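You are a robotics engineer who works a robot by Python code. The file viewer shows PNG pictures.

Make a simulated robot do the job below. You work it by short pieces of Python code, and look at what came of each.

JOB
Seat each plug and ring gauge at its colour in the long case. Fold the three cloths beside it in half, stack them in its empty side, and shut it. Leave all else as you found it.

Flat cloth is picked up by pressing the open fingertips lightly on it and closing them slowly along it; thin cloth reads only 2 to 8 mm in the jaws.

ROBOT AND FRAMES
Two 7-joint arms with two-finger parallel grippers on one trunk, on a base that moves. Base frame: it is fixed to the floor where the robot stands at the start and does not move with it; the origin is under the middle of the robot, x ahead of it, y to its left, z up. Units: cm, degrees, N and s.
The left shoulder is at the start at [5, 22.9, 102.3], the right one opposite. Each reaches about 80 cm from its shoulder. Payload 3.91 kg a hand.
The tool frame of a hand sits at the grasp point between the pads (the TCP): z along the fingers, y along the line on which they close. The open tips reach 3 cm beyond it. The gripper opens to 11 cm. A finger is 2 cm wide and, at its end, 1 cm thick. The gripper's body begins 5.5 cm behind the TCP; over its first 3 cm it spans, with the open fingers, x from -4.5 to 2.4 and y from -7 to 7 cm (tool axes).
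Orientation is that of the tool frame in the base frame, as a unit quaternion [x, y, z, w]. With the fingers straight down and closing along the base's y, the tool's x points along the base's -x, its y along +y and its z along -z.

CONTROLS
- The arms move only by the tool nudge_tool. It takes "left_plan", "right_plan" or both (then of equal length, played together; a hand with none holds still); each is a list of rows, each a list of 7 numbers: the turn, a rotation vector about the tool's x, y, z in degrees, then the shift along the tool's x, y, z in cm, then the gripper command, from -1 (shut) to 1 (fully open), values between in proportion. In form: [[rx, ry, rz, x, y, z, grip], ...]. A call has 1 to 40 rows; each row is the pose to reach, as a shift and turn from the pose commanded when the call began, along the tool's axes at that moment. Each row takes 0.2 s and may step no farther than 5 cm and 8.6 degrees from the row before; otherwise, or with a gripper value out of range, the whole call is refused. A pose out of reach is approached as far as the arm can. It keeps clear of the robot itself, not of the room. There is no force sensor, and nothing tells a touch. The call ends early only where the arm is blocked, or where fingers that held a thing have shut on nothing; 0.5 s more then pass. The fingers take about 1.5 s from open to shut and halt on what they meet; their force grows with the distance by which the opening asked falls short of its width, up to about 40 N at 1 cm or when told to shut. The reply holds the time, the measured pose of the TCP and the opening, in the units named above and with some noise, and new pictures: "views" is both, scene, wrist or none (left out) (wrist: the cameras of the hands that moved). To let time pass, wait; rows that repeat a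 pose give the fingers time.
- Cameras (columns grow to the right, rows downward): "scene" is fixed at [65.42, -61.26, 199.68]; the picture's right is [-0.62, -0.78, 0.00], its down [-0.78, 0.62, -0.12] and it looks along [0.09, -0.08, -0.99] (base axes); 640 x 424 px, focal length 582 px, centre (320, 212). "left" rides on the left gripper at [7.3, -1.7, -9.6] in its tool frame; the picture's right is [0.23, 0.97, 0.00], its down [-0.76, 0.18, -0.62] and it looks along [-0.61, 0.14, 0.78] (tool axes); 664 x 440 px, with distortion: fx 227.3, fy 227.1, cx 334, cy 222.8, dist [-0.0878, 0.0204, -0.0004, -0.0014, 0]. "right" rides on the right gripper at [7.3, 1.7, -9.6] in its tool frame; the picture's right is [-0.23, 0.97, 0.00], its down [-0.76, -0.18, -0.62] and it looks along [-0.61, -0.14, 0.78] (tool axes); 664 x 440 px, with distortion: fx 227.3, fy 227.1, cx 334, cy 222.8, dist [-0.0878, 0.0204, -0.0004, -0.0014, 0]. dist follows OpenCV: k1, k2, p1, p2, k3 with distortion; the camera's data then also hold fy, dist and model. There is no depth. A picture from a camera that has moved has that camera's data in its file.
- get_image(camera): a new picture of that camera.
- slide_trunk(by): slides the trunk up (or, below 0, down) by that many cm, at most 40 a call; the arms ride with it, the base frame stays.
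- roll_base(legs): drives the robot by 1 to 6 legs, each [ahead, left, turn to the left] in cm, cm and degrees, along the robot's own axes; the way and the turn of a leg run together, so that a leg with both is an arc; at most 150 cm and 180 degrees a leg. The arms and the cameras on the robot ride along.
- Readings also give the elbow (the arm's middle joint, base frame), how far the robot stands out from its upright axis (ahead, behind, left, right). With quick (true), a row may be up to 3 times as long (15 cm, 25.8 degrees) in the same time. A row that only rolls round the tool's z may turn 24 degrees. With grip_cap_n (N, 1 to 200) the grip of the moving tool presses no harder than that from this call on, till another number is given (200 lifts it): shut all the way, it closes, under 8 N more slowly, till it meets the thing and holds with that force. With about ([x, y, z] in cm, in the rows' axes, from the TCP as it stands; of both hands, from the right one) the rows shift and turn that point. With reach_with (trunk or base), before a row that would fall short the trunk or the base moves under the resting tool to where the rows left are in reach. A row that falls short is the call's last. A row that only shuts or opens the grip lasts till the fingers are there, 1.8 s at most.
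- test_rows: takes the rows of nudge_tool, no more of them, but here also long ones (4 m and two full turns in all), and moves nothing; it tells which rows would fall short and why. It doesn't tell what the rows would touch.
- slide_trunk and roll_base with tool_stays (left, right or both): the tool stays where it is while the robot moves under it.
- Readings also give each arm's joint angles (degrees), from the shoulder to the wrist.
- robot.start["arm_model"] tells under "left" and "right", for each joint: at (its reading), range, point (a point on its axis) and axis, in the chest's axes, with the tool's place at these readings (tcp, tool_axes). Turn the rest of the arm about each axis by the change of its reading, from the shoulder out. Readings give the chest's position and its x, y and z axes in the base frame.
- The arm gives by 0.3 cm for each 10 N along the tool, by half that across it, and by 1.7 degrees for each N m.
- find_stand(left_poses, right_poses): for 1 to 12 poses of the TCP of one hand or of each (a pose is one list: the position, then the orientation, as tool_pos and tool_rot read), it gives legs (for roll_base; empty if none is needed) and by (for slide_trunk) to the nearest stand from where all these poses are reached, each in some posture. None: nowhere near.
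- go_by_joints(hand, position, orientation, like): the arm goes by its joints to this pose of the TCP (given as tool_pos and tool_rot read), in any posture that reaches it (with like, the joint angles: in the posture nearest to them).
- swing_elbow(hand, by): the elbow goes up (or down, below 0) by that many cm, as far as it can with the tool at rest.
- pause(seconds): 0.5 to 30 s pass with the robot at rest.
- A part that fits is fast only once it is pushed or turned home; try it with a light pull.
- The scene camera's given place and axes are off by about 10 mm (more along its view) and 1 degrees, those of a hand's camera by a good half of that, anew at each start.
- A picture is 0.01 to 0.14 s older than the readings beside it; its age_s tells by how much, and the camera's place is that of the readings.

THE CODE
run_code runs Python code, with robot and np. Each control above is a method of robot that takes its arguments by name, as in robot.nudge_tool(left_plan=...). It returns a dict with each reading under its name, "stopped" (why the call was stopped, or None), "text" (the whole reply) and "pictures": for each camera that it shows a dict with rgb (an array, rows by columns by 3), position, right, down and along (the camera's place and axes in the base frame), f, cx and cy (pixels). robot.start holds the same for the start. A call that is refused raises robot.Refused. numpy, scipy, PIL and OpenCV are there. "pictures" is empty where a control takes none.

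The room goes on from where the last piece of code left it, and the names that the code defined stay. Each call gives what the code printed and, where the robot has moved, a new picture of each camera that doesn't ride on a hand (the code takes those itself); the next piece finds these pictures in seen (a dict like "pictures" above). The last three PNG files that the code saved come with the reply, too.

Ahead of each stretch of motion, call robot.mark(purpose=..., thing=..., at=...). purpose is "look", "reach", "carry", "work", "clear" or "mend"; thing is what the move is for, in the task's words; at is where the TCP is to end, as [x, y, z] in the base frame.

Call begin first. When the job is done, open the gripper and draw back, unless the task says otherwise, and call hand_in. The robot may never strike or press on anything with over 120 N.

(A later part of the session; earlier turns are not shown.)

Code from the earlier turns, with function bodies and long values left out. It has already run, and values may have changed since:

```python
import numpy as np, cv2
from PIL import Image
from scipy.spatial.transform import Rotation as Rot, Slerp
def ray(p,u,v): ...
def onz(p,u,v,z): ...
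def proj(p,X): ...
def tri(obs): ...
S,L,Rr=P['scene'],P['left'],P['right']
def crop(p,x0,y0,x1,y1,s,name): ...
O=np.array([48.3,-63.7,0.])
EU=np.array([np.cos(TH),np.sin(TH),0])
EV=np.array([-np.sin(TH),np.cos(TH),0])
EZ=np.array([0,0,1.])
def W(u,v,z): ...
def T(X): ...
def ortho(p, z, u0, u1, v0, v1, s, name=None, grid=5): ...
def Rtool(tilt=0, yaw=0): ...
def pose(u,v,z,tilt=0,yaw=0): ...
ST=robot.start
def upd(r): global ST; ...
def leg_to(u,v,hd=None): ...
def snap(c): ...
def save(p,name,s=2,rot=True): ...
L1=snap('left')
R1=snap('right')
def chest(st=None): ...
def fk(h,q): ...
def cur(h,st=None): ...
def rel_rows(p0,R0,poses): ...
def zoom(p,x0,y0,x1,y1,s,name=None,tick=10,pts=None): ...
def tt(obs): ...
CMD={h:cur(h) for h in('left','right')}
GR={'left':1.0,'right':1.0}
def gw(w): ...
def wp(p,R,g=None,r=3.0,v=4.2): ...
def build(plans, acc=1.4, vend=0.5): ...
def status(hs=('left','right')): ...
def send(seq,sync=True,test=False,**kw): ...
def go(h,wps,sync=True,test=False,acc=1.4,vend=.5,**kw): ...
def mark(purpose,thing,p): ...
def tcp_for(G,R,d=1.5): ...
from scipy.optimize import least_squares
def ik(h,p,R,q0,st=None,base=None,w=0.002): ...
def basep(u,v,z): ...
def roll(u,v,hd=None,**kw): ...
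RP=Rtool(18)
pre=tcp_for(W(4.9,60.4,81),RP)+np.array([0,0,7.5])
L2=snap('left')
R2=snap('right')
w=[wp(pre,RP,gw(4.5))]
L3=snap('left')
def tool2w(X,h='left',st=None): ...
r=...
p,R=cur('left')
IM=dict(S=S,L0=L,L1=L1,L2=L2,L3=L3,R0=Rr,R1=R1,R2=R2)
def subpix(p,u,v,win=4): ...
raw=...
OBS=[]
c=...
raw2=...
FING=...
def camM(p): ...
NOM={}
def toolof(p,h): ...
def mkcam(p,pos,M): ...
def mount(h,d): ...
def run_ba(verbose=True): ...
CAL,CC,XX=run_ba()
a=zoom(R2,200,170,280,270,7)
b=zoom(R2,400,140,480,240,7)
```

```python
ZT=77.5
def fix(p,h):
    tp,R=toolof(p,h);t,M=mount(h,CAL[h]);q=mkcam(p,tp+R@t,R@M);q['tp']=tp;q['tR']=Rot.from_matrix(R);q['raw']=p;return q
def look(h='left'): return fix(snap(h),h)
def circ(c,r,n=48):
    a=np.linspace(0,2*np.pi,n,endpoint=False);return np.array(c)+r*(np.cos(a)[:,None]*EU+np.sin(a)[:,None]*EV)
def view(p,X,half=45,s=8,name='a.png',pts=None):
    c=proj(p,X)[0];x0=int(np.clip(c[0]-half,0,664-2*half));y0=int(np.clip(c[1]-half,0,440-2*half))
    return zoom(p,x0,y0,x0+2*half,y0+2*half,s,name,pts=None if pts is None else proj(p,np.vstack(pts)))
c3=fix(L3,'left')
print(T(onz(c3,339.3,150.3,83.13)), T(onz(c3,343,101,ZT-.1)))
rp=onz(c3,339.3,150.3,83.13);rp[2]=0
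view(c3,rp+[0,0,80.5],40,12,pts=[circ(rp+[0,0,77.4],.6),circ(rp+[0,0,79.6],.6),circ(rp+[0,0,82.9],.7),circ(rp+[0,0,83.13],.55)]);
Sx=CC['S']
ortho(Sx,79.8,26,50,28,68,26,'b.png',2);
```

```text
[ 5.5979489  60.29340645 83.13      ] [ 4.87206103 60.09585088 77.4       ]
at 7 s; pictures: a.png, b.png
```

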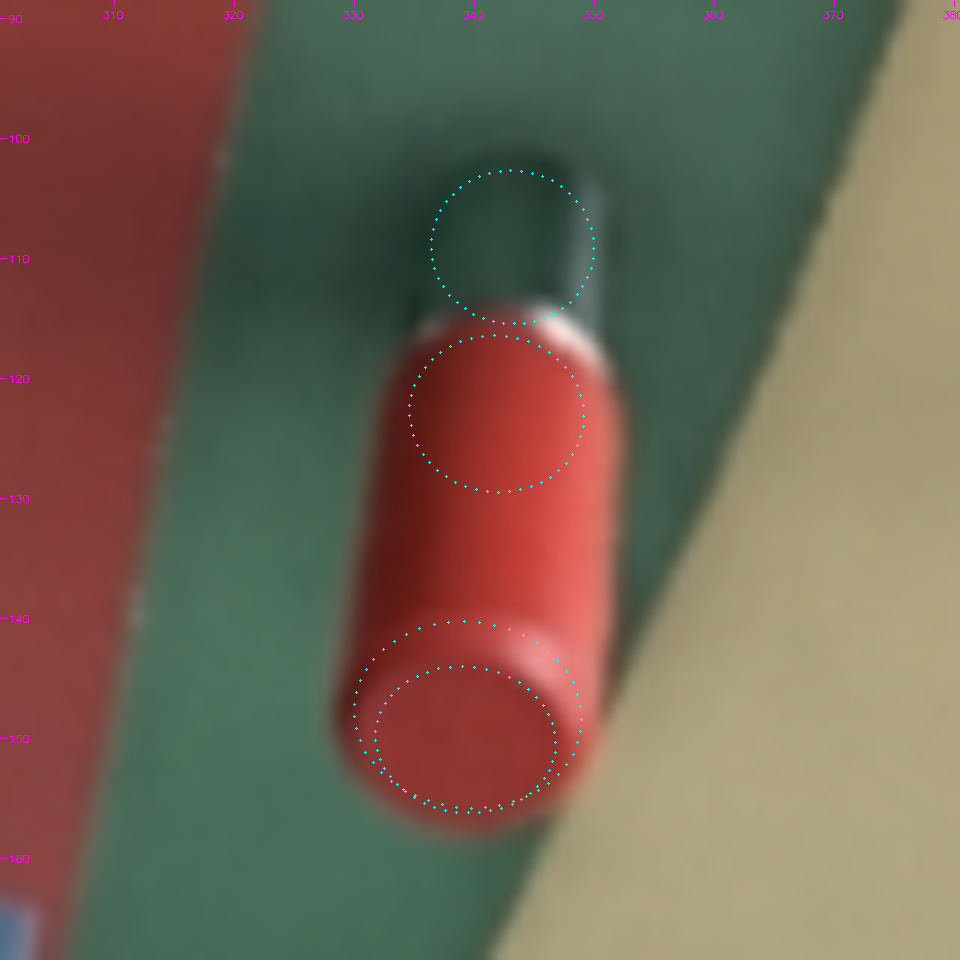

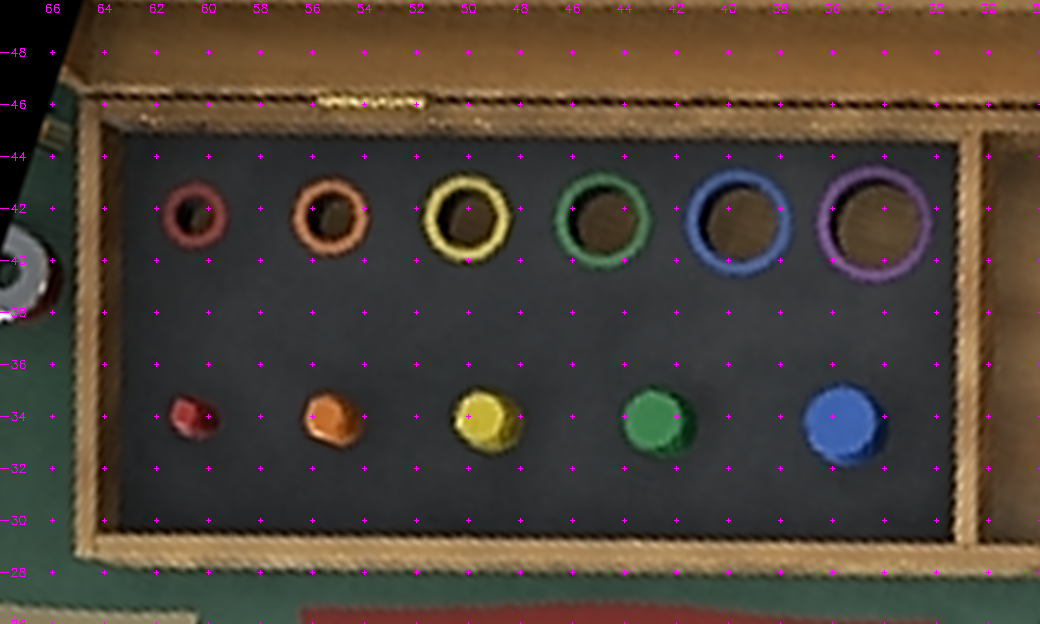

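```python
def resync(h):
    c=look(h);CMD[h]=(c['tp'],c['tR']);return c
g=tcp_for(W(5.55,60.27,81.7),RP)
mark('reach','red plug gauge',g)
resync('left')
go('left',[wp(g+[0,0,4.5],RP,gw(3.6),r=2),wp(g,RP,gw(3.2),v=2)])
c4=resync('left');status(['left']);print(T(c4['tp']))
rp=W(5.55,60.27,0)
def plugpts(b,r,z0=None):
    b=np.array(b,float)
    if z0 is not None: b[2]=z0
    return [circ(b,r),circ(b+[0,0,2.2],r),circ(b+[0,0,5.55],.8),circ(b+[0,0,5.7],.65)]
view(c4,rp+[0,0,81],70,7,pts=plugpts(rp,.7,77.45));save(c4,'b.png',rot=False)
```

```text
left tcp [ 5.11 60.26 83.17] zax [ 0.308 -0.    -0.951] yax [-0.005  1.    -0.002] w 3.07 elbow [-17.  85. 107.] q [118.3, 69.7, -123.6, 133.4, 75.8, -70.3, 65.3]
t 8.9 base [-33.1  33.6   0. ] -17.5 chest z 102.22 out [41.0, 30.0, 58.0, 57.0] stopped None
[ 5.15001431 60.22759738 83.10473976]
at 9 s; pictures: scene, a.png, b.png
```

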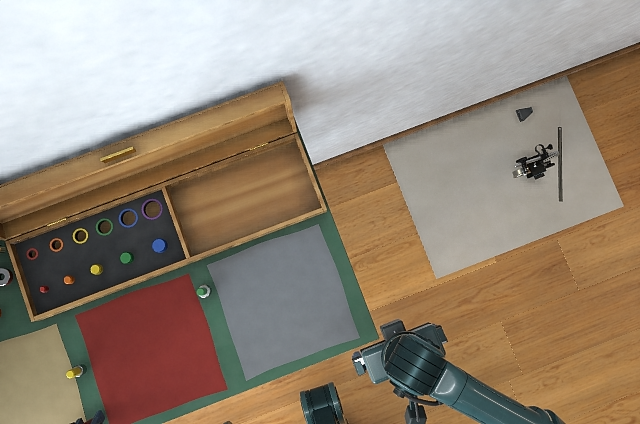

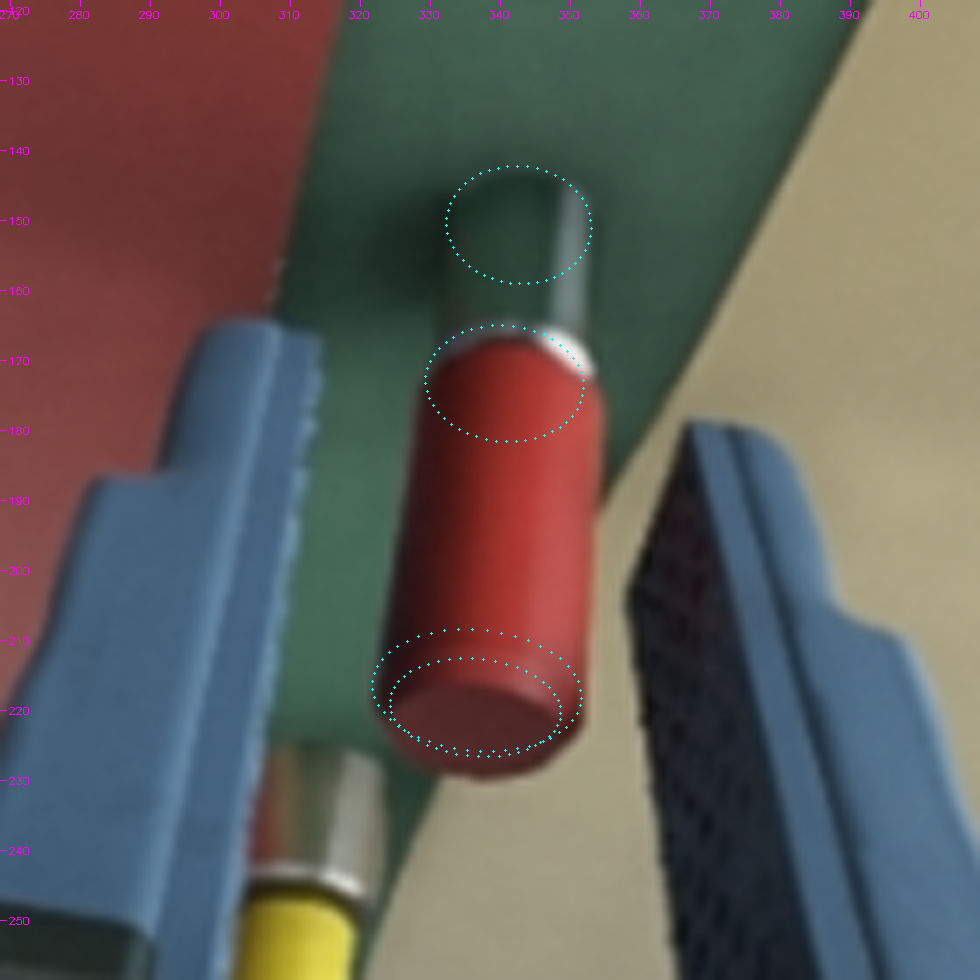

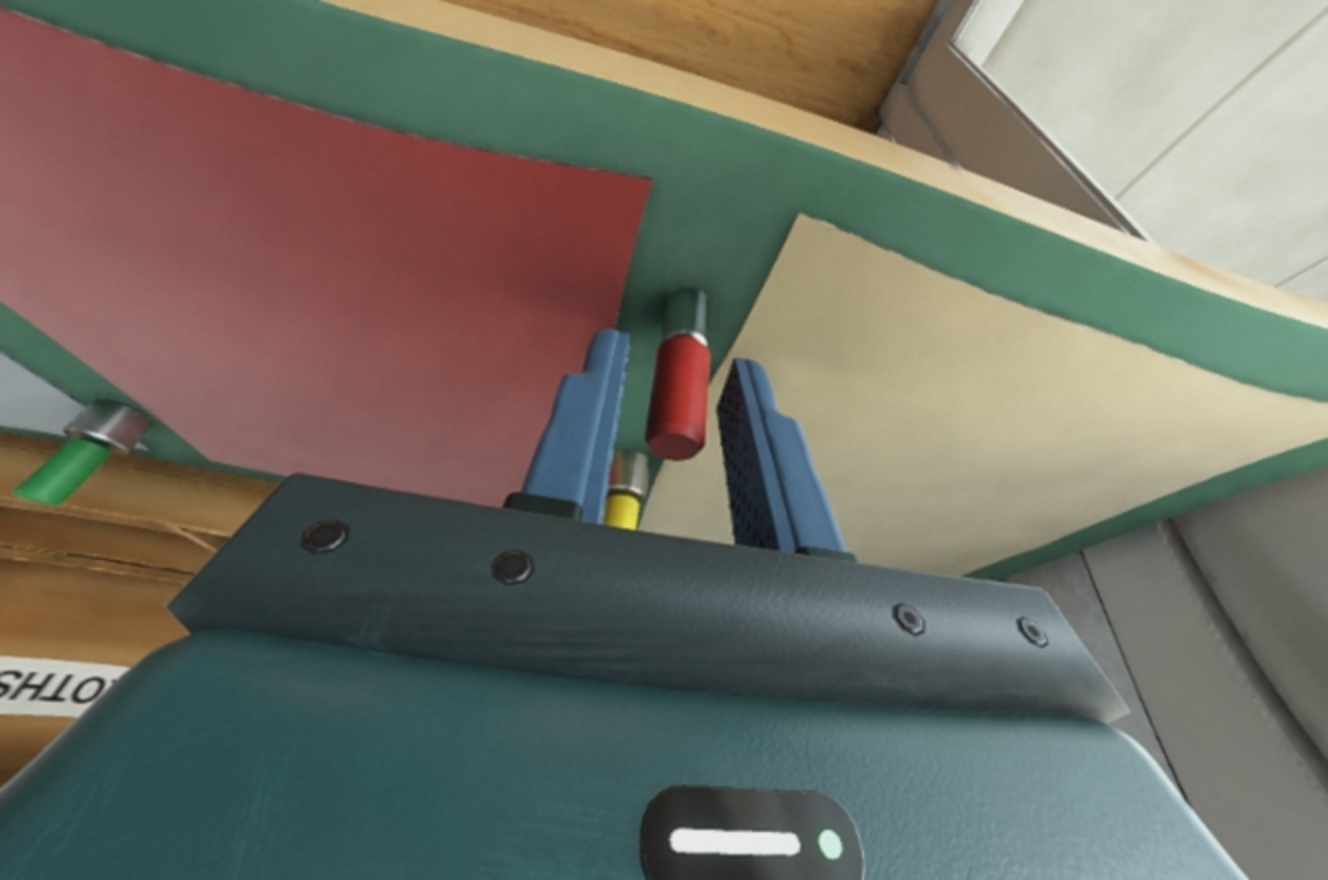

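```python
def grip(h,g,cap=None,n=1):
    kw={} if cap is None else dict(grip_cap_n=cap)
    p,R=CMD[h];return send({h:[(p,R,g)]*n},sync=False,**kw)
grip('left',-1,25);status(['left'])
c5=look('left');print(T(c5['tp']))
print(tri([(c3,339.3,150.6),(c4,337.3,222.3)]),T(tri([(c3,339.3,150.6),(c4,337.3,222.3)])[0]))
def plugpts(b,r,z0=None,H=6.0):
    b=np.array(b,float)
    if z0 is not None: b[2]=z0
    return [circ(b,r),circ(b+[0,0,2.2],r),circ(b+[0,0,H-.17],.8),circ(b+[0,0,H],.65)]
view(c5,rp+[0,0,81],55,9,pts=plugpts(W(5.5,60.25,0),.7,77.45));
```

```text
left tcp [ 5.14 60.33 83.18] zax [ 0.308 -0.    -0.951] yax [-0.005  1.    -0.002] w 1.51 elbow [-17.  85. 107.] q [118.3, 69.9, -123.6, 133.3, 75.8, -70.4, 65.0]
t 9.9 base [-33.1  33.6   0. ] -17.5 chest z 102.22 out [41.0, 30.0, 58.0, 57.0] stopped None
[ 5.16895407 60.30989229 83.11788809]
(array([71.41, -7.75, 83.38]), [0.02, 0.02]) [ 5.42639787 60.29120007 83.38      ]
at 10 s; pictures: scene, a.png
```

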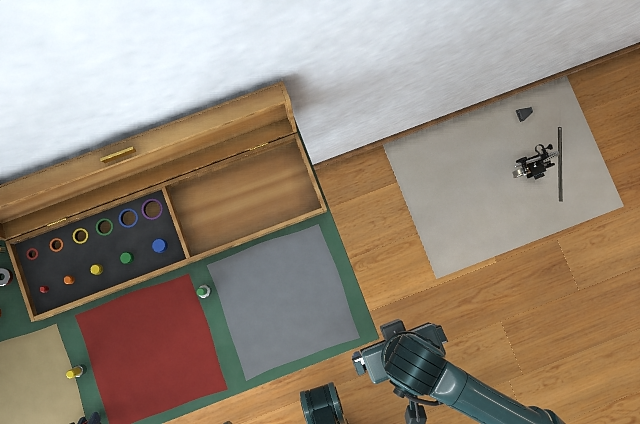

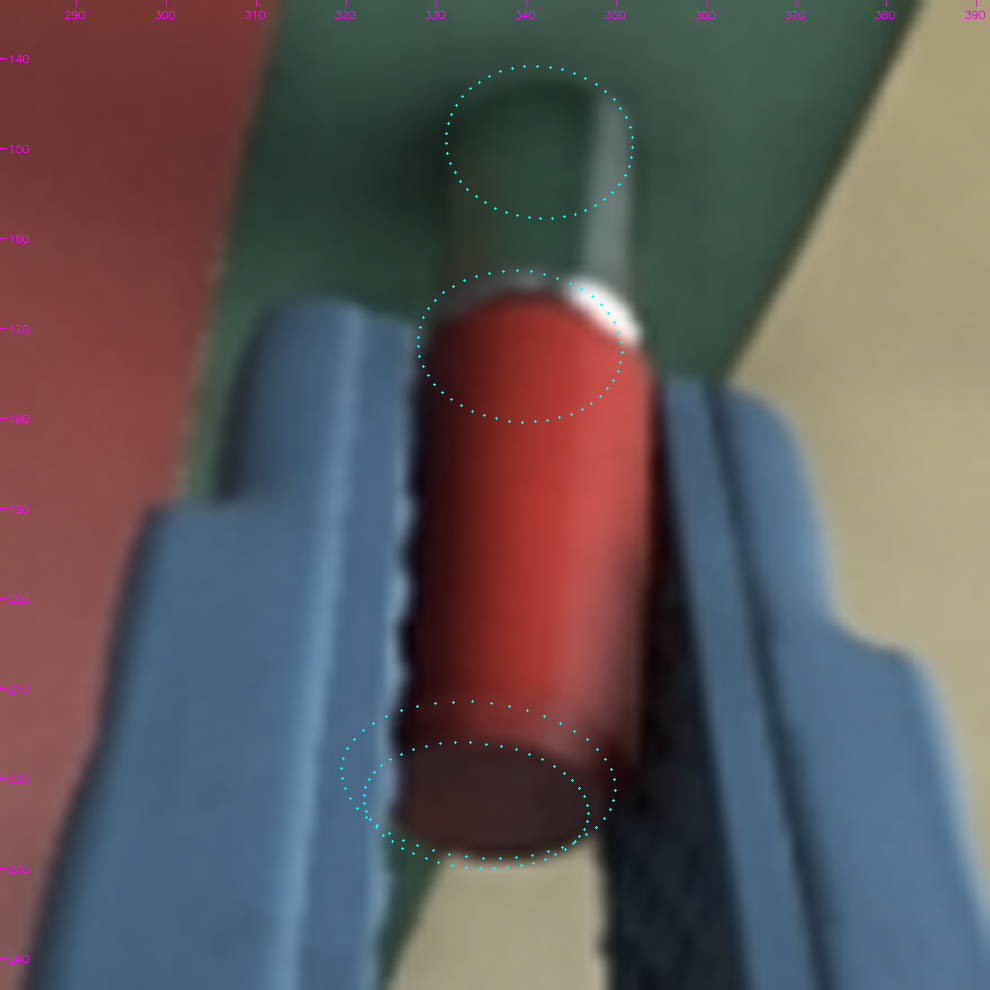

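```python
HOLE={'red':W(41.66,60.35,79.8),'orange':W(41.55,55.16,79.8),'yellow':W(41.55,49.97,79.8),'green':W(41.46,44.75,79.8),'blue':W(41.4,39.5,79.8),'purple':W(41.36,34.29,79.8)}
held=c5['tR'].inv().apply(W(5.5,60.3,77.5)-c5['tp']);heldax=c5['tR'].inv().apply(EZ);print(held,heldax)
def tcp_b(B,R): return np.array(B)-R.apply(held)
mark('carry','red plug gauge',tcp_b(HOLE['red']-[0,0,1.6],RP))
resync('left')
go('left',[wp(tcp_b(W(5.5,60.3,86.5),RP),RP,r=3),wp(tcp_b(W(29.5,60.3,84.3),RP),RP)])
status(['left'])
c6=look()
roll(-22,33.5);status(['left'])
c7=resync('left')
save(c6,'a.png',rot=False);save(c7,'b.png',rot=False)
```

```text
[ 1.41406906 -0.00001109  5.44708771] [-0.30776763 -0.00196945 -0.95145951]
left tcp [29.12 60.22 90.09] zax [ 0.309  0.004 -0.951] yax [-0.004  1.     0.003] w 1.51 elbow [ -4.  73. 110.] q [109.8, 36.8, -113.7, 70.9, 99.2, -69.3, 32.2]
t 12.5 base [-33.1  33.6   0. ] -17.5 chest z 102.27 out [65.0, 30.0, 47.0, 57.0] stopped None
left tcp [40.25 60.44 90.07] zax [ 0.309  0.004 -0.951] yax [-0.006  1.     0.002] w 1.51 elbow [  7.  74. 110.] q [109.9, 36.9, -113.7, 71.1, 99.1, -69.2, 32.3]
t 14.0 base [-22.1  33.5   0. ] -17.1 chest z 102.28 out [65.0, 30.0, 47.0, 57.0] stopped None
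at 14 s; pictures: scene, a.png, b.png
```

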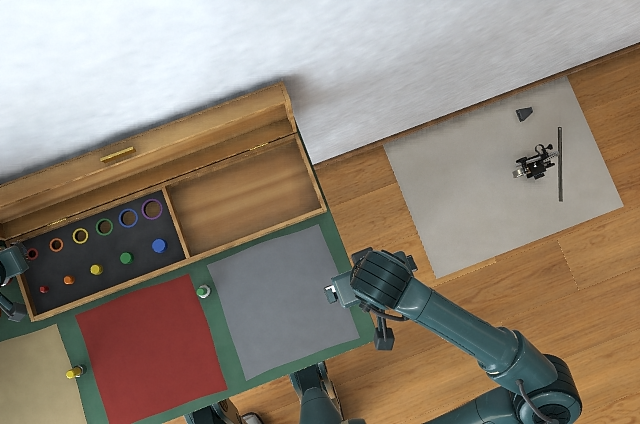

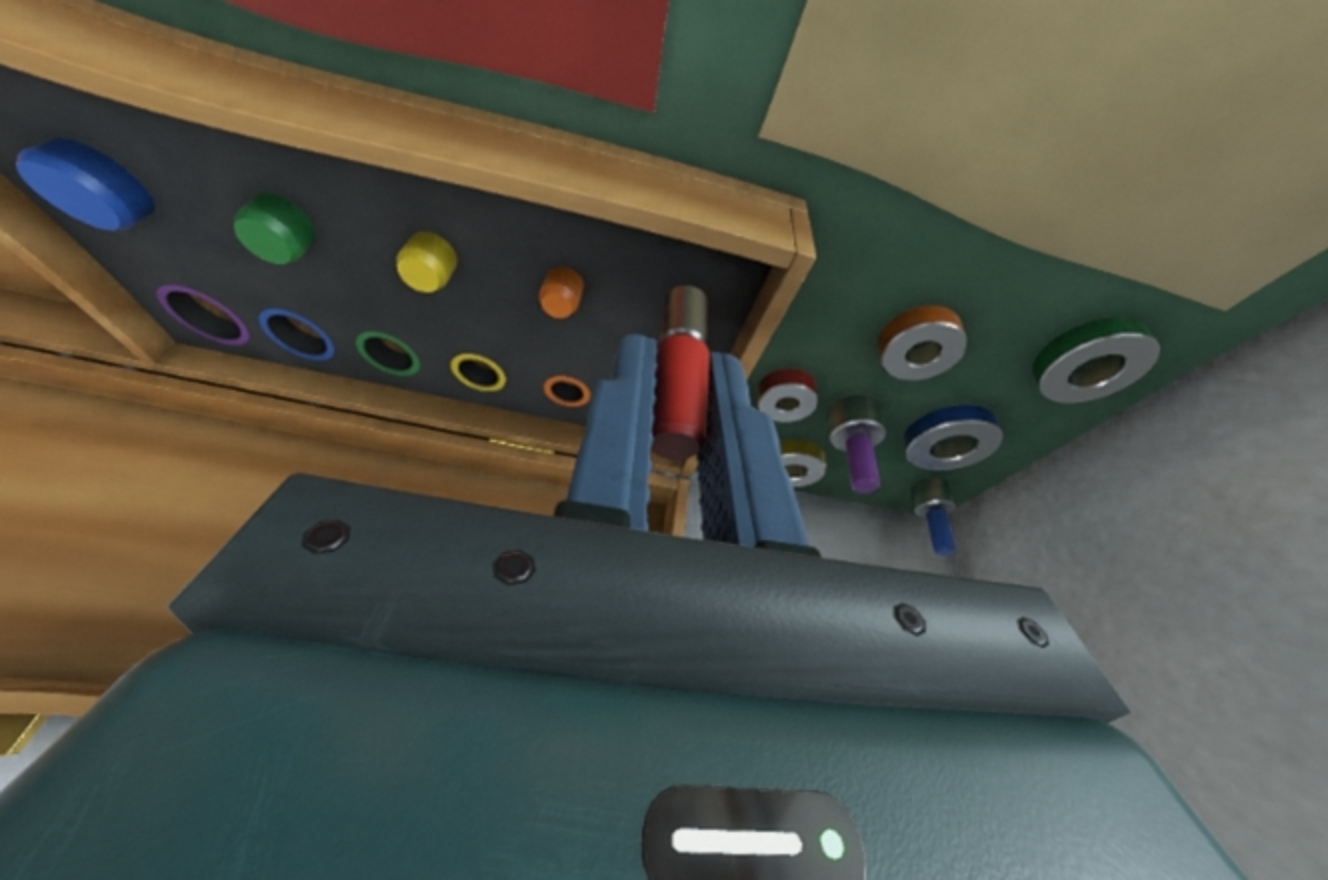

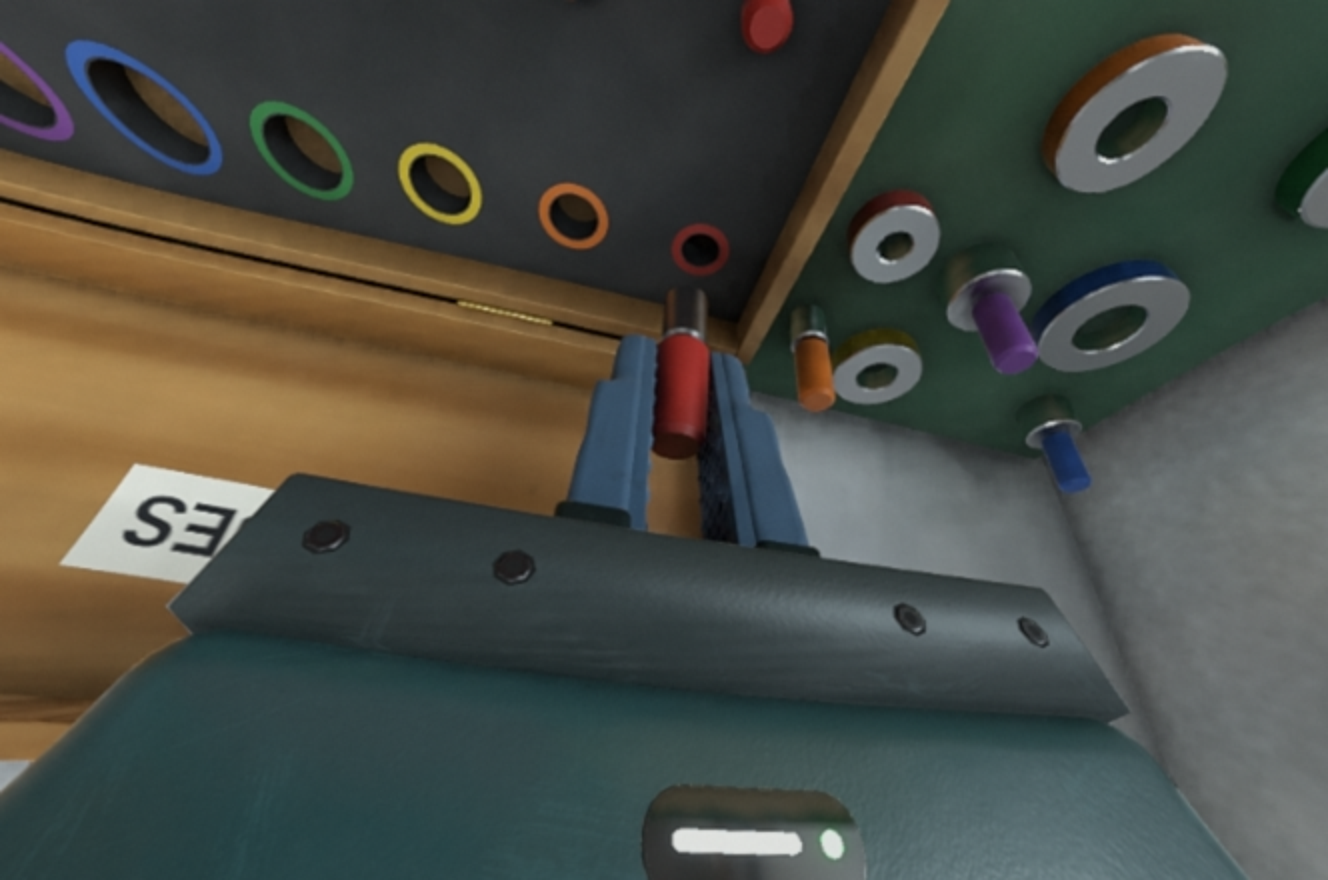

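```python
from scipy.ndimage import map_coordinates, gaussian_filter1d
def samp(p,uv):
    a=p['rgb'].astype('f4');return np.stack([map_coordinates(a[...,k],[uv[:,1],uv[:,0]],order=1,mode='nearest') for k in range(3)],1)
def edges(p,c,r,dr=.25,n=72,ang=None,sign=0,chan=None,thr=6):
    out=[];rs=np.linspace(r-dr,r+dr,41)
    for a in (np.linspace(0,2*np.pi,n,endpoint=False) if ang is None else np.radians(ang)):
        d=np.cos(a)*EU+np.sin(a)*EV;uv=proj(p,c+rs[:,None]*d)
        if uv.min()<1 or uv[:,0].max()>662 or uv[:,1].max()>438: continue
        s=samp(p,uv);step=np.linalg.norm(uv[-1]-uv[0])/40
        g=gaussian_filter1d(s,max(.6/step,1),axis=0,order=1,mode='nearest')/step
        m=np.linalg.norm(g,axis=1) if chan is None else sign*(g@np.array(chan))
        i=int(np.argmax(m))
        if i<2 or i>38 or m[i]<thr: continue
        w=np.maximum(m-.7*m[i],0);j0=j1=i
        while j0>0 and w[j0-1]>0:j0-=1
        while j1<40 and w[j1+1]>0:j1+=1
        t=(w[j0:j1+1]*np.arange(j0,j1+1)).sum()/w[j0:j1+1].sum()
        out.append([np.interp(t,np.arange(41),uv[:,0]),np.interp(t,np.arange(41),uv[:,1])])
    return np.array(out).reshape(-1,2)
def rays(p,uv):
    K=np.array([[p['f'],0,p['cx']],[0,p.get('fy',p['f']),p['cy']],[0,0,1]])
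    xy=cv2.undistortPointsIter(np.array(uv,float).reshape(-1,1,2),K,np.array(p.get('dist',np.zeros(5)),float),None,None,(3,100,1e-9))[:,0]
    return p['along']+xy[:,:1]*p['right']+xy[:,1:]*p['down']
def back(p,uv,z):
    d=rays(p,uv);return p['position']+d*((z-p['position'][2])/d[:,2:])
def fitc(p,c,r,dr=.25,fixr=False,it=3,**kw):
    c=np.array(c,float)
    for k in range(it):
        e=edges(p,c,r,dr if k==0 else min(dr,.2),**kw)
        if len(e)<6: return None
        X=back(p,e,c[2])[:,:2]
        s=least_squares(lambda x:np.linalg.norm(X-x[:2],axis=1)-(r if fixr else x[2]),[c[0],c[1],r],loss='cauchy',f_scale=.03)
        c[:2]=s.x[:2];r=r if fixr else s.x[2]
    return c,r,e,np.median(abs(s.fun))
HC7=dict(red=(700,249),orange=(573,216),yellow=(440,183),green=(301,150),blue=(143,107))
HC6=dict(orange=(567,391),yellow=(478,372),green=(387,353),blue=(296,334),purple=(202,315))
RO=dict(red=1.2,orange=1.4,yellow=1.6,green=1.8,blue=2.0,purple=2.2)
for cc,HC in((c7,HC7),(c6,HC6)):
    for n,(u,v) in HC.items():
        c=onz(cc,u/2,v/2,79.8);o=fitc(cc,c,RO[n],.25);i=fitc(cc,o[0],o[1]-.4,.18)
        print(n,T(o[0]).round(2),round(o[1],3),round(o[3],3),'| in',T(i[0]).round(2),round(i[1],3),round(i[3],3))
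ortho(c7,79.0,26,54,62,94,30,'a.png',2);ortho(c6,79.0,26,54,62,94,30,'b.png',2);
```

```text
red [41.48 61.02 79.8 ] 1.184 0.003 | in [41.47 61.02 79.8 ] 0.765 0.008
orange [41.38 55.76 79.8 ] 1.38 0.004 | in [41.37 55.77 79.8 ] 0.984 0.004
yellow [41.29 50.52 79.8 ] 1.578 0.004 | in [41.28 50.53 79.8 ] 1.19 0.005
green [41.19 45.31 79.8 ] 1.765 0.006 | in [41.19 45.33 79.8 ] 1.378 0.006
blue [40.9  40.03 79.8 ] 1.767 0.035 | in [41.09 40.14 79.8 ] 1.569 0.01
orange [41.37 55.69 79.8 ] 1.386 0.009 | in [41.36 55.69 79.8 ] 0.941 0.009
yellow [41.25 50.49 79.8 ] 1.582 0.008 | in [41.24 50.49 79.8 ] 1.15 0.01
green [41.15 45.3  79.8 ] 1.772 0.01 | in [41.11 45.31 79.8 ] 1.341 0.006
blue [41.03 40.13 79.8 ] 1.979 0.015 | in [41.01 40.15 79.8 ] 1.527 0.014
purple [40.92 34.99 79.8 ] 2.164 0.014 | in [40.9  35.01 79.8 ] 1.722 0.017
at 14 s; pictures: a.png, b.png
```

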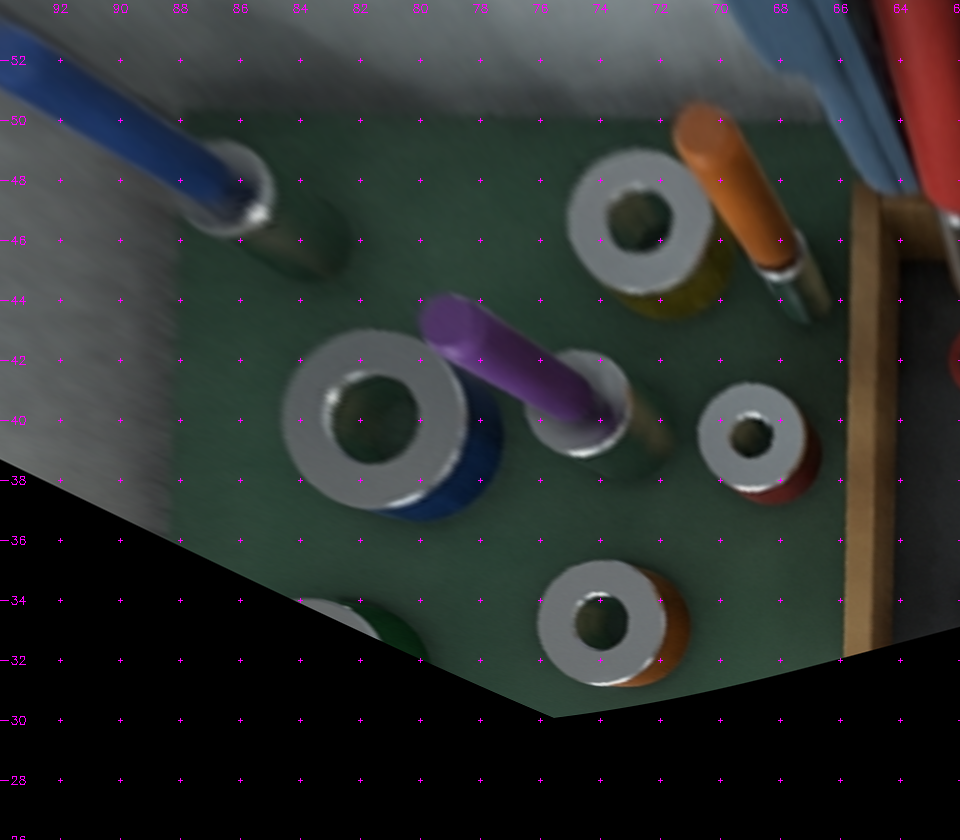

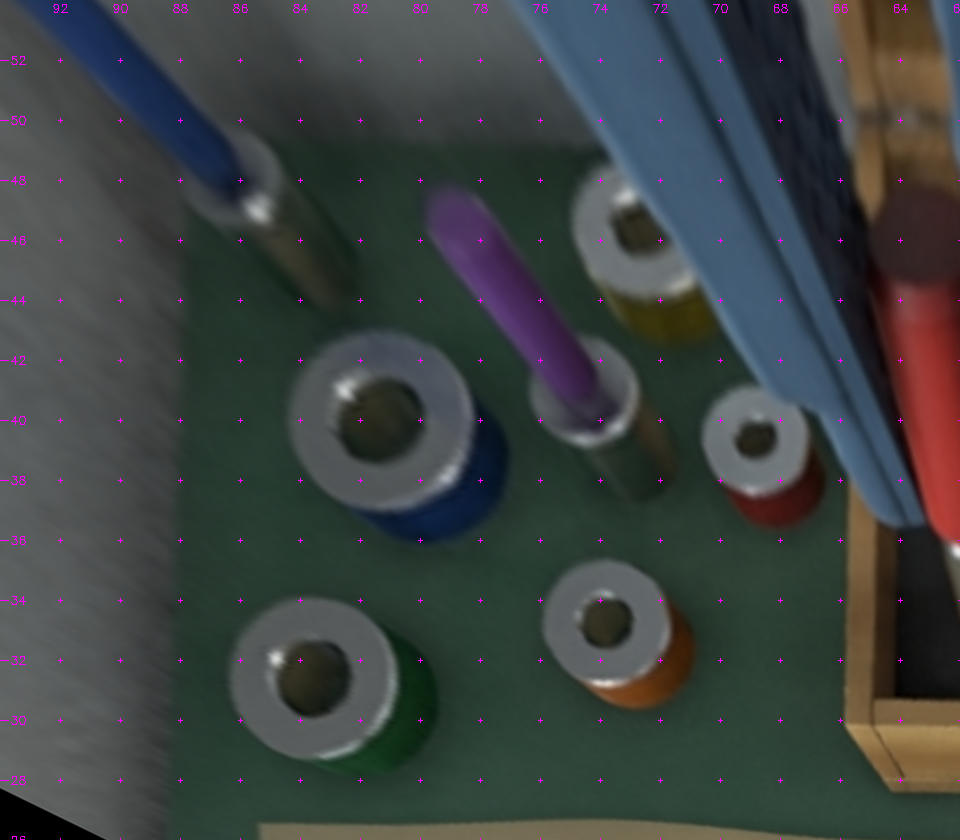

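```python
H=W(41.48,61.02,79.8)
go('left',[wp(tcp_b(H+[0,0,1.0],RP),RP,v=2)])
c8=resync('left')
B=c8['tp']+c8['tR'].apply(held);print('plug end',T(B).round(2),'axis',T(c8['tR'].apply(heldax)+O).round(3))
H7={}
for n in ['red','orange','yellow','green']:
    u,v=HC7[n];o7=fitc(c7,onz(c7,u/2,v/2,79.8),RO[n],.2);H7[n]=o7
    o=fitc(c8,o7[0],o7[1],.2,ang=np.arange(70,290,5) if n=='red' else None)
    X,e=tri([(c7,*proj(c7,o7[0])[0]),(c8,*proj(c8,o[0])[0])])
    print(n,T(o7[0]).round(2),T(o[0]).round(2),round(o7[1],3),round(o[1],3),'tri',T(X).round(2))
view(c8,B+[0,0,1.5],60,8,pts=plugpts(B,.7,H=5.9)+[circ(H,1.18),circ(H,.78)]);view(c8,B,30,16,name='b.png');
```

```text
plug end [41.53 61.05 80.81] axis [-0.001 -0.003  1.   ]
red [41.48 61.02 79.8 ] [41.52 61.   79.8 ] 1.184 1.192 tri [41.2  60.95 80.24]
orange [41.38 55.76 79.8 ] [41.41 55.72 79.8 ] 1.38 1.381 tri [41.15 55.82 80.16]
yellow [41.29 50.52 79.8 ] [41.31 50.48 79.8 ] 1.578 1.577 tri [41.13 50.64 80.06]
green [41.19 45.31 79.8 ] [41.21 45.27 79.8 ] 1.765 1.764 tri [41.08 45.45 79.98]
at 15 s; pictures: scene, a.png, b.png
```

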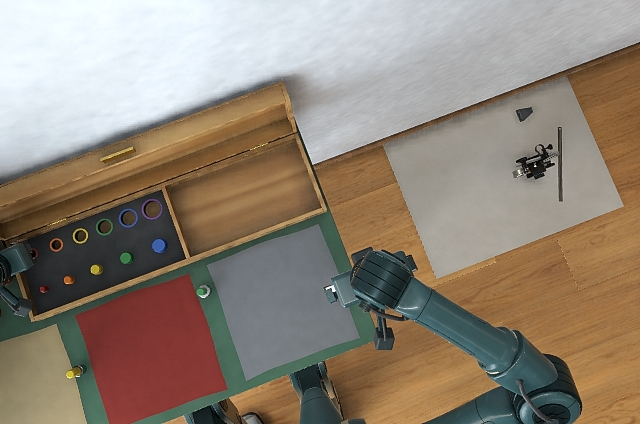

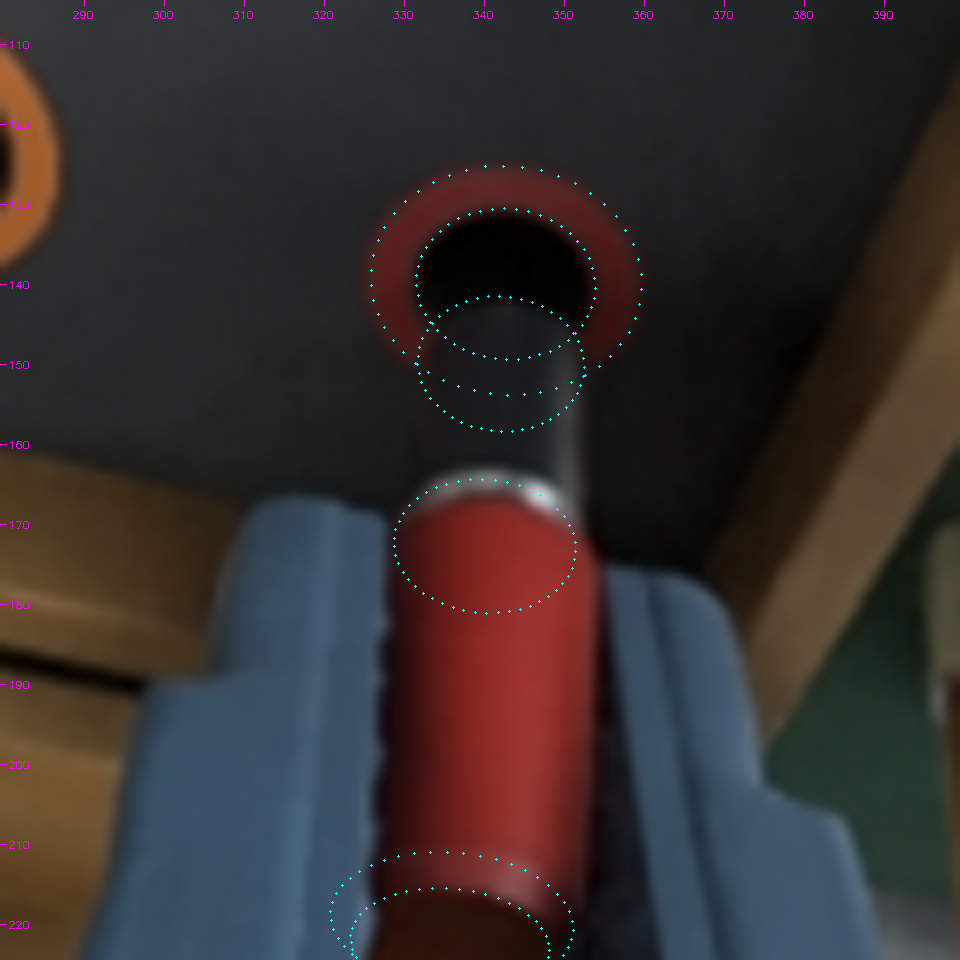

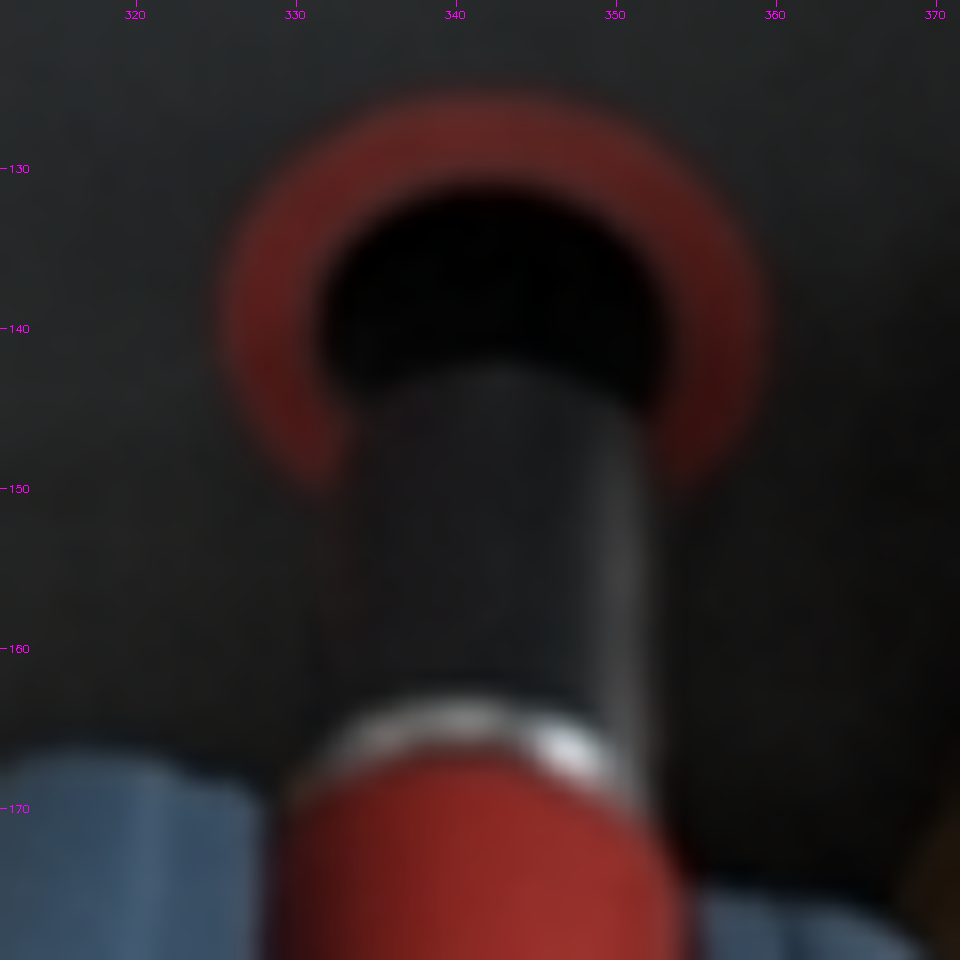

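```python
H=W(41.51,61.0,79.8)
go('left',[wp(tcp_b(H+[0,0,-.7],RP),RP,v=.6)],sync=False)
c9=look();B=c9['tp']+c9['tR'].apply(held);print('plug end',T(B).round(2))
o=fitc(c9,H7['orange'][0],1.38,.2);print('orange',T(o[0]).round(2),o[1])
view(c9,B+[0,0,1.5],50,9,pts=plugpts(B,.7,H=5.9)+[circ(H,1.18),circ(H,.78)])
g=H7['green'][0];view(c7,g,35,14,name='b.png',pts=[circ(g-[0,0,d],1.38) for d in (1.4,1.8)]);
```

```text
plug end [41.51 60.96 79.06]
orange [41.43 55.72 79.8 ] 1.3808699203824342
at 16 s; pictures: scene, a.png, b.png
```

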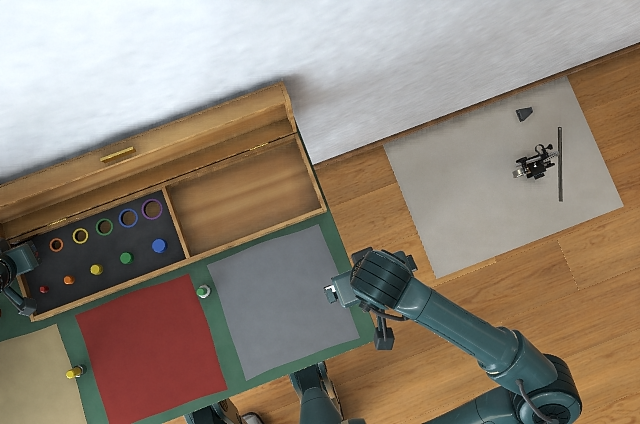

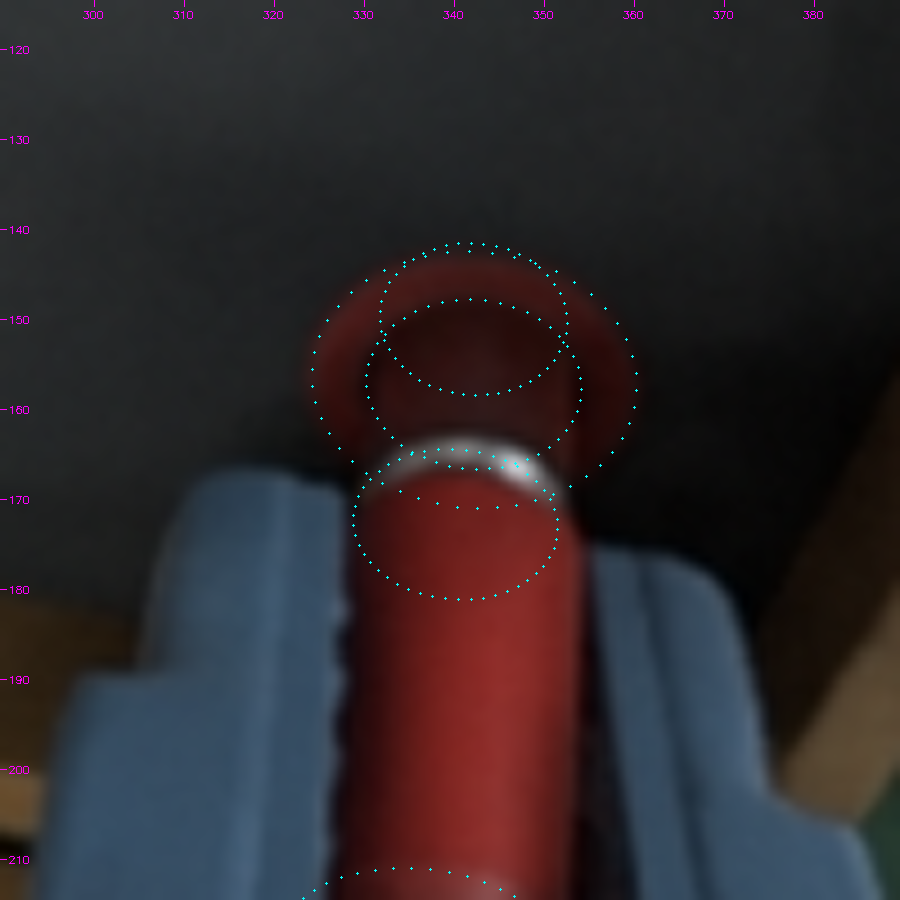

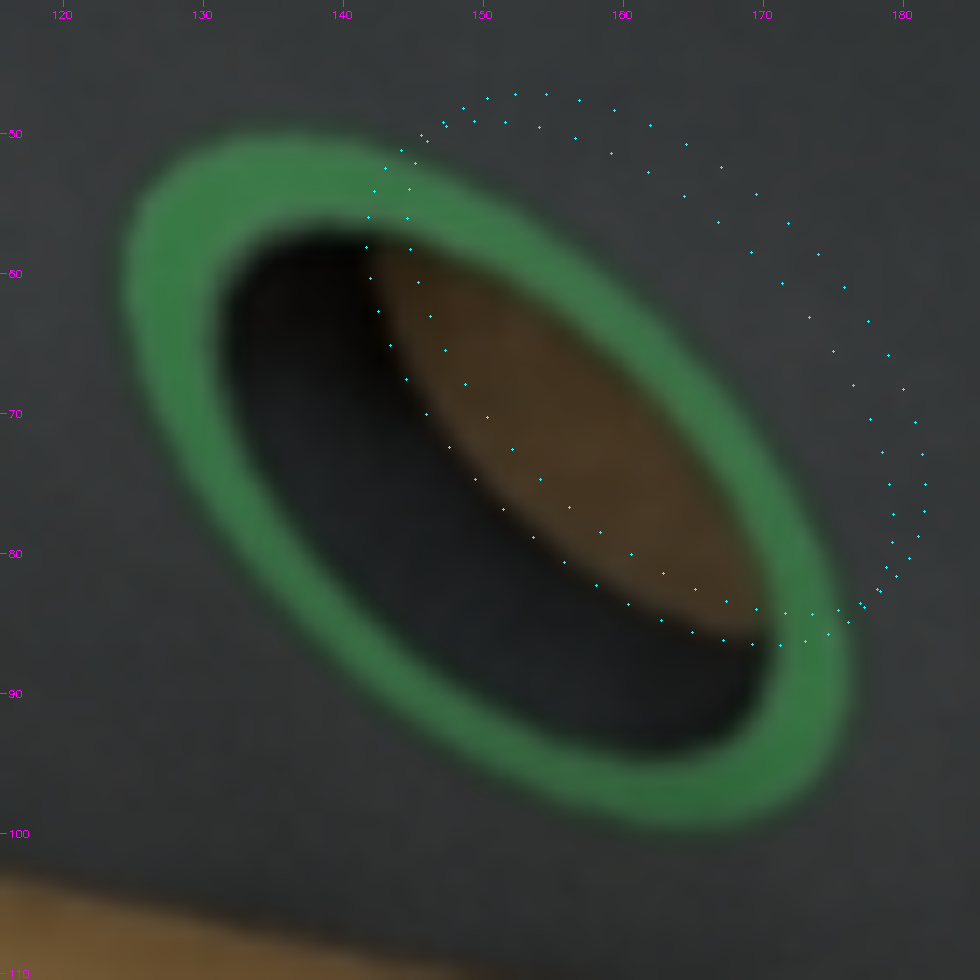

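```python
mark('work','red plug gauge',tcp_b(H+[0,0,-1.5],RP))
go('left',[wp(tcp_b(H+[0,0,-1.8],RP),RP,v=.6)],sync=False)
c10=look();B=c10['tp']+c10['tR'].apply(held);print('plug end',T(B).round(2));status(['left'])
o=fitc(c10,H7['orange'][0],1.38,.2);print('orange',T(o[0]).round(2),o[1])
o=fitc(c10,H7['yellow'][0],1.58,.2);print('yellow',T(o[0]).round(2),o[1])
view(c10,B+[0,0,2.5],50,9,pts=plugpts(B,.7,H=5.9)+[circ(H,1.18),circ(H,.78)]);
```

```text
left off [-0.04 -0.02  0.47] 0.37
plug end [41.52 60.96 78.41]
left tcp [41.14 60.98 84.09] zax [ 0.311  0.003 -0.95 ] yax [0.004 1.    0.004] w 1.51 elbow [  8.  73. 107.] q [102.8, 36.5, -113.7, 69.0, 95.8, -63.4, 31.6]
t 16.8 base [-21.7  33.8   0. ] -17.3 chest z 102.3 out [66.0, 30.0, 47.0, 57.0] stopped None
orange [41.46 55.72 79.8 ] 1.3846183428115961
yellow [41.35 50.46 79.8 ] 1.5785639064099406
at 17 s; pictures: scene, a.png
```

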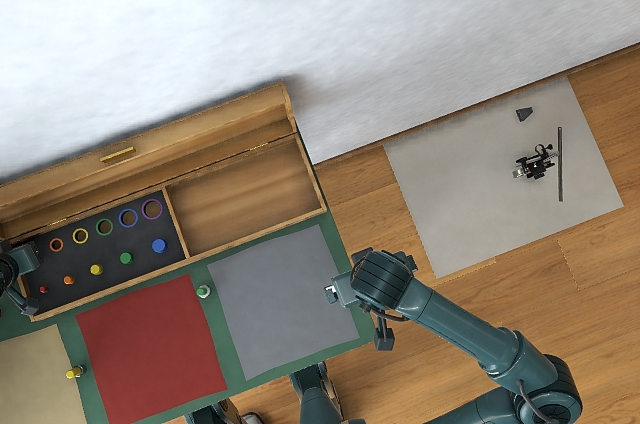

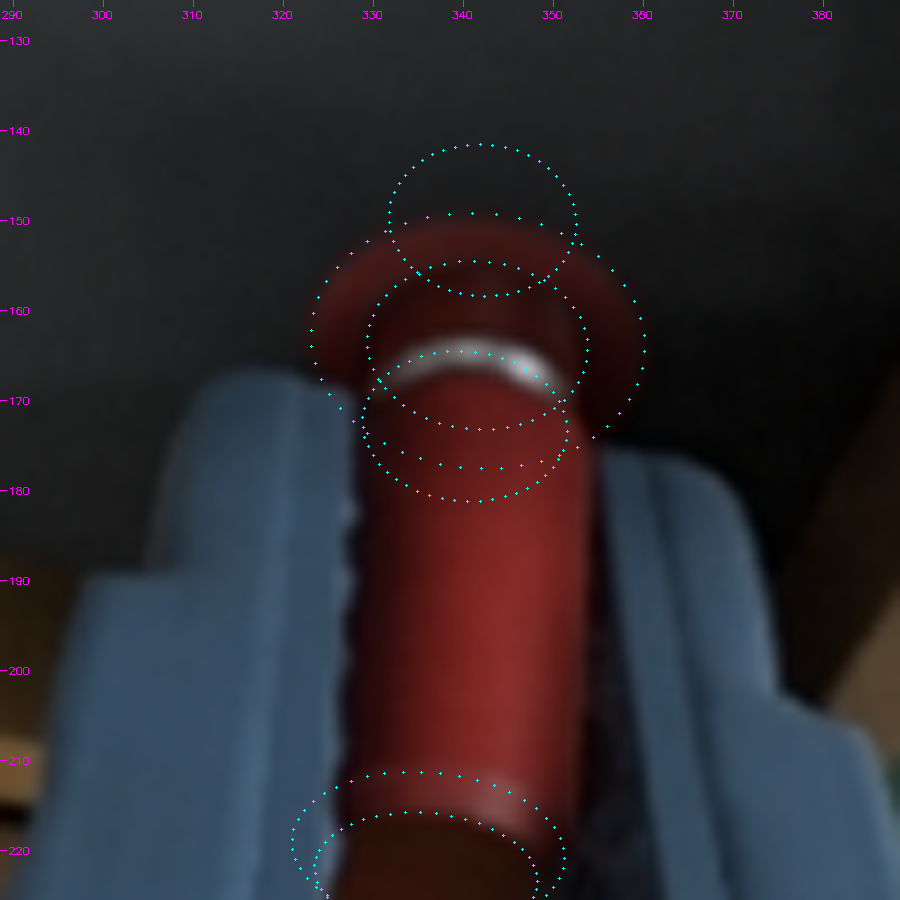

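```python
def hull(p,b,prof):
    uv=proj(p,np.vstack([circ(b+[0,0,z],r,64) for z,r in prof])).astype('f4')
    return cv2.convexHull(uv)[:,0].astype(float)
def sdist(Hh,e):
    a=Hh;b=np.roll(Hh,-1,0);d=b-a;n=np.stack([d[:,1],-d[:,0]],1);n/=np.linalg.norm(n,axis=1)[:,None]+1e-12
    if ((a-a.mean(0))*n).sum()<0:n=-n
    return ((e[:,None]-a[None])*n[None]).sum(2).max(1)
def hull_edges(p,Hh,w,thr=4):
    c=np.vstack([Hh,Hh[:1]]);s=np.r_[0,np.cumsum(np.linalg.norm(np.diff(c,axis=0),axis=1))]
    t=np.arange(0,s[-1],1.5);P_=np.stack([np.interp(t,s,c[:,k]) for k in(0,1)],1)
    d=np.roll(P_,-1,0)-np.roll(P_,1,0);n=np.stack([d[:,1],-d[:,0]],1);n/=np.linalg.norm(n,axis=1)[:,None]
    if ((P_-P_.mean(0))*n).sum()<0:n=-n
    k=np.arange(-w,w+.01,.25);out=[]
    S_=samp(p,(P_[:,None]+k[None,:,None]*n[:,None]).reshape(-1,2)).reshape(len(P_),len(k),3)
    for q,nn,ss in zip(P_,n,S_):
        m=np.linalg.norm(gaussian_filter1d(ss,2.5,axis=0,order=1,mode='nearest'),axis=1)*4
        i=int(np.argmax(m))
        if 1<i<len(k)-2 and m[i]>thr:
            ww=np.maximum(m-.75*m[i],0)*(abs(np.arange(len(k))-i)<6);out.append(q+nn*(ww@k)/ww.sum())
    return np.array(out)
def fit_sil(p,b,prof,ws=(5,3,2),zmin=None):
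    b=np.array(b,float)
    for w in ws:
        e=hull_edges(p,hull(p,b,prof),w)
        if zmin is not None:
            a0,a1=proj(p,[b+[0,0,zmin],b+[0,0,6]]);e=e[(e-a0)@(a1-a0)>0]
        s=least_squares(lambda x:sdist(hull(p,b+[x[0],x[1],0],prof),e),[0,0],loss='cauchy',f_scale=.5,diff_step=None,x_scale=.1,jac=lambda x:np.stack([(sdist(hull(p,b+np.r_[x+d,0],prof),e)-sdist(hull(p,b+np.r_[x-d,0],prof),e))/.02 for d in np.eye(2)*.01],1))
        b[:2]+=s.x
    return b,np.median(abs(s.fun)),e
HP=[(2.35,.8),(5.75,.8),(5.92,.65)]
for cc,b in((c3,W(5.5,60.3,77.5)),(c4,W(5.5,60.3,77.5)),(c3,W(15.9,59.7,77.5))):
    b,m,e=fit_sil(cc,b,HP,zmin=2.6);print(T(b).round(2),round(m,2))
yb=b
PLUG={'yellow':yb}
def release(w,lift=.4):
    p,R=CMD['left'];return send({'left':[(p+[0,0,lift],R,GR['left']),(p+[0,0,lift],R,gw(w))]},sync=False)
def pre_of(b,R,h=6.5): return tcp_for(np.array(b)+[0,0,4.25+h],R)
pre=pre_of(yb,RP)
mark('clear','red plug gauge',CMD['left'][0]+[0,0,5])
release(3.2)
print(ST['left_grip_width'],ST['time'])
mark('reach','yellow plug gauge',pre)
p=CMD['left'][0]
go('left',[wp(p+[0,0,5.5]-2*EU,RP,r=3),wp(pre+2*EU+[0,0,.5],RP,gw(3.6),r=2),wp(pre,RP)])
c11=resync('left');status(['left'])
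b,m,e=fit_sil(c11,yb,HP,ws=(7,4,2),zmin=2.6);print(T(b).round(2),round(m,2))
view(c11,b+[0,0,3],45,10,pts=plugpts(b,1.1,H=5.92));
```

```text
[ 5.38 60.27 77.5 ] 0.15
[ 5.45 60.3  77.5 ] 0.2
[15.93 59.83 77.5 ] 0.15
3.22 17.5
left tcp [15.34 59.92 89.74] zax [ 0.314 -0.004 -0.949] yax [ 0.002  1.    -0.004] w 3.51 elbow [ -7.  85. 108.] q [125.9, 71.0, -116.7, 134.6, 87.2, -78.6, 62.3]
t 20.1 base [-21.7  33.8   0. ] -17.3 chest z 102.33 out [40.0, 30.0, 58.0, 57.0] stopped None
[15.92 59.91 77.5 ] 0.2
at 20 s; pictures: scene, a.png
```

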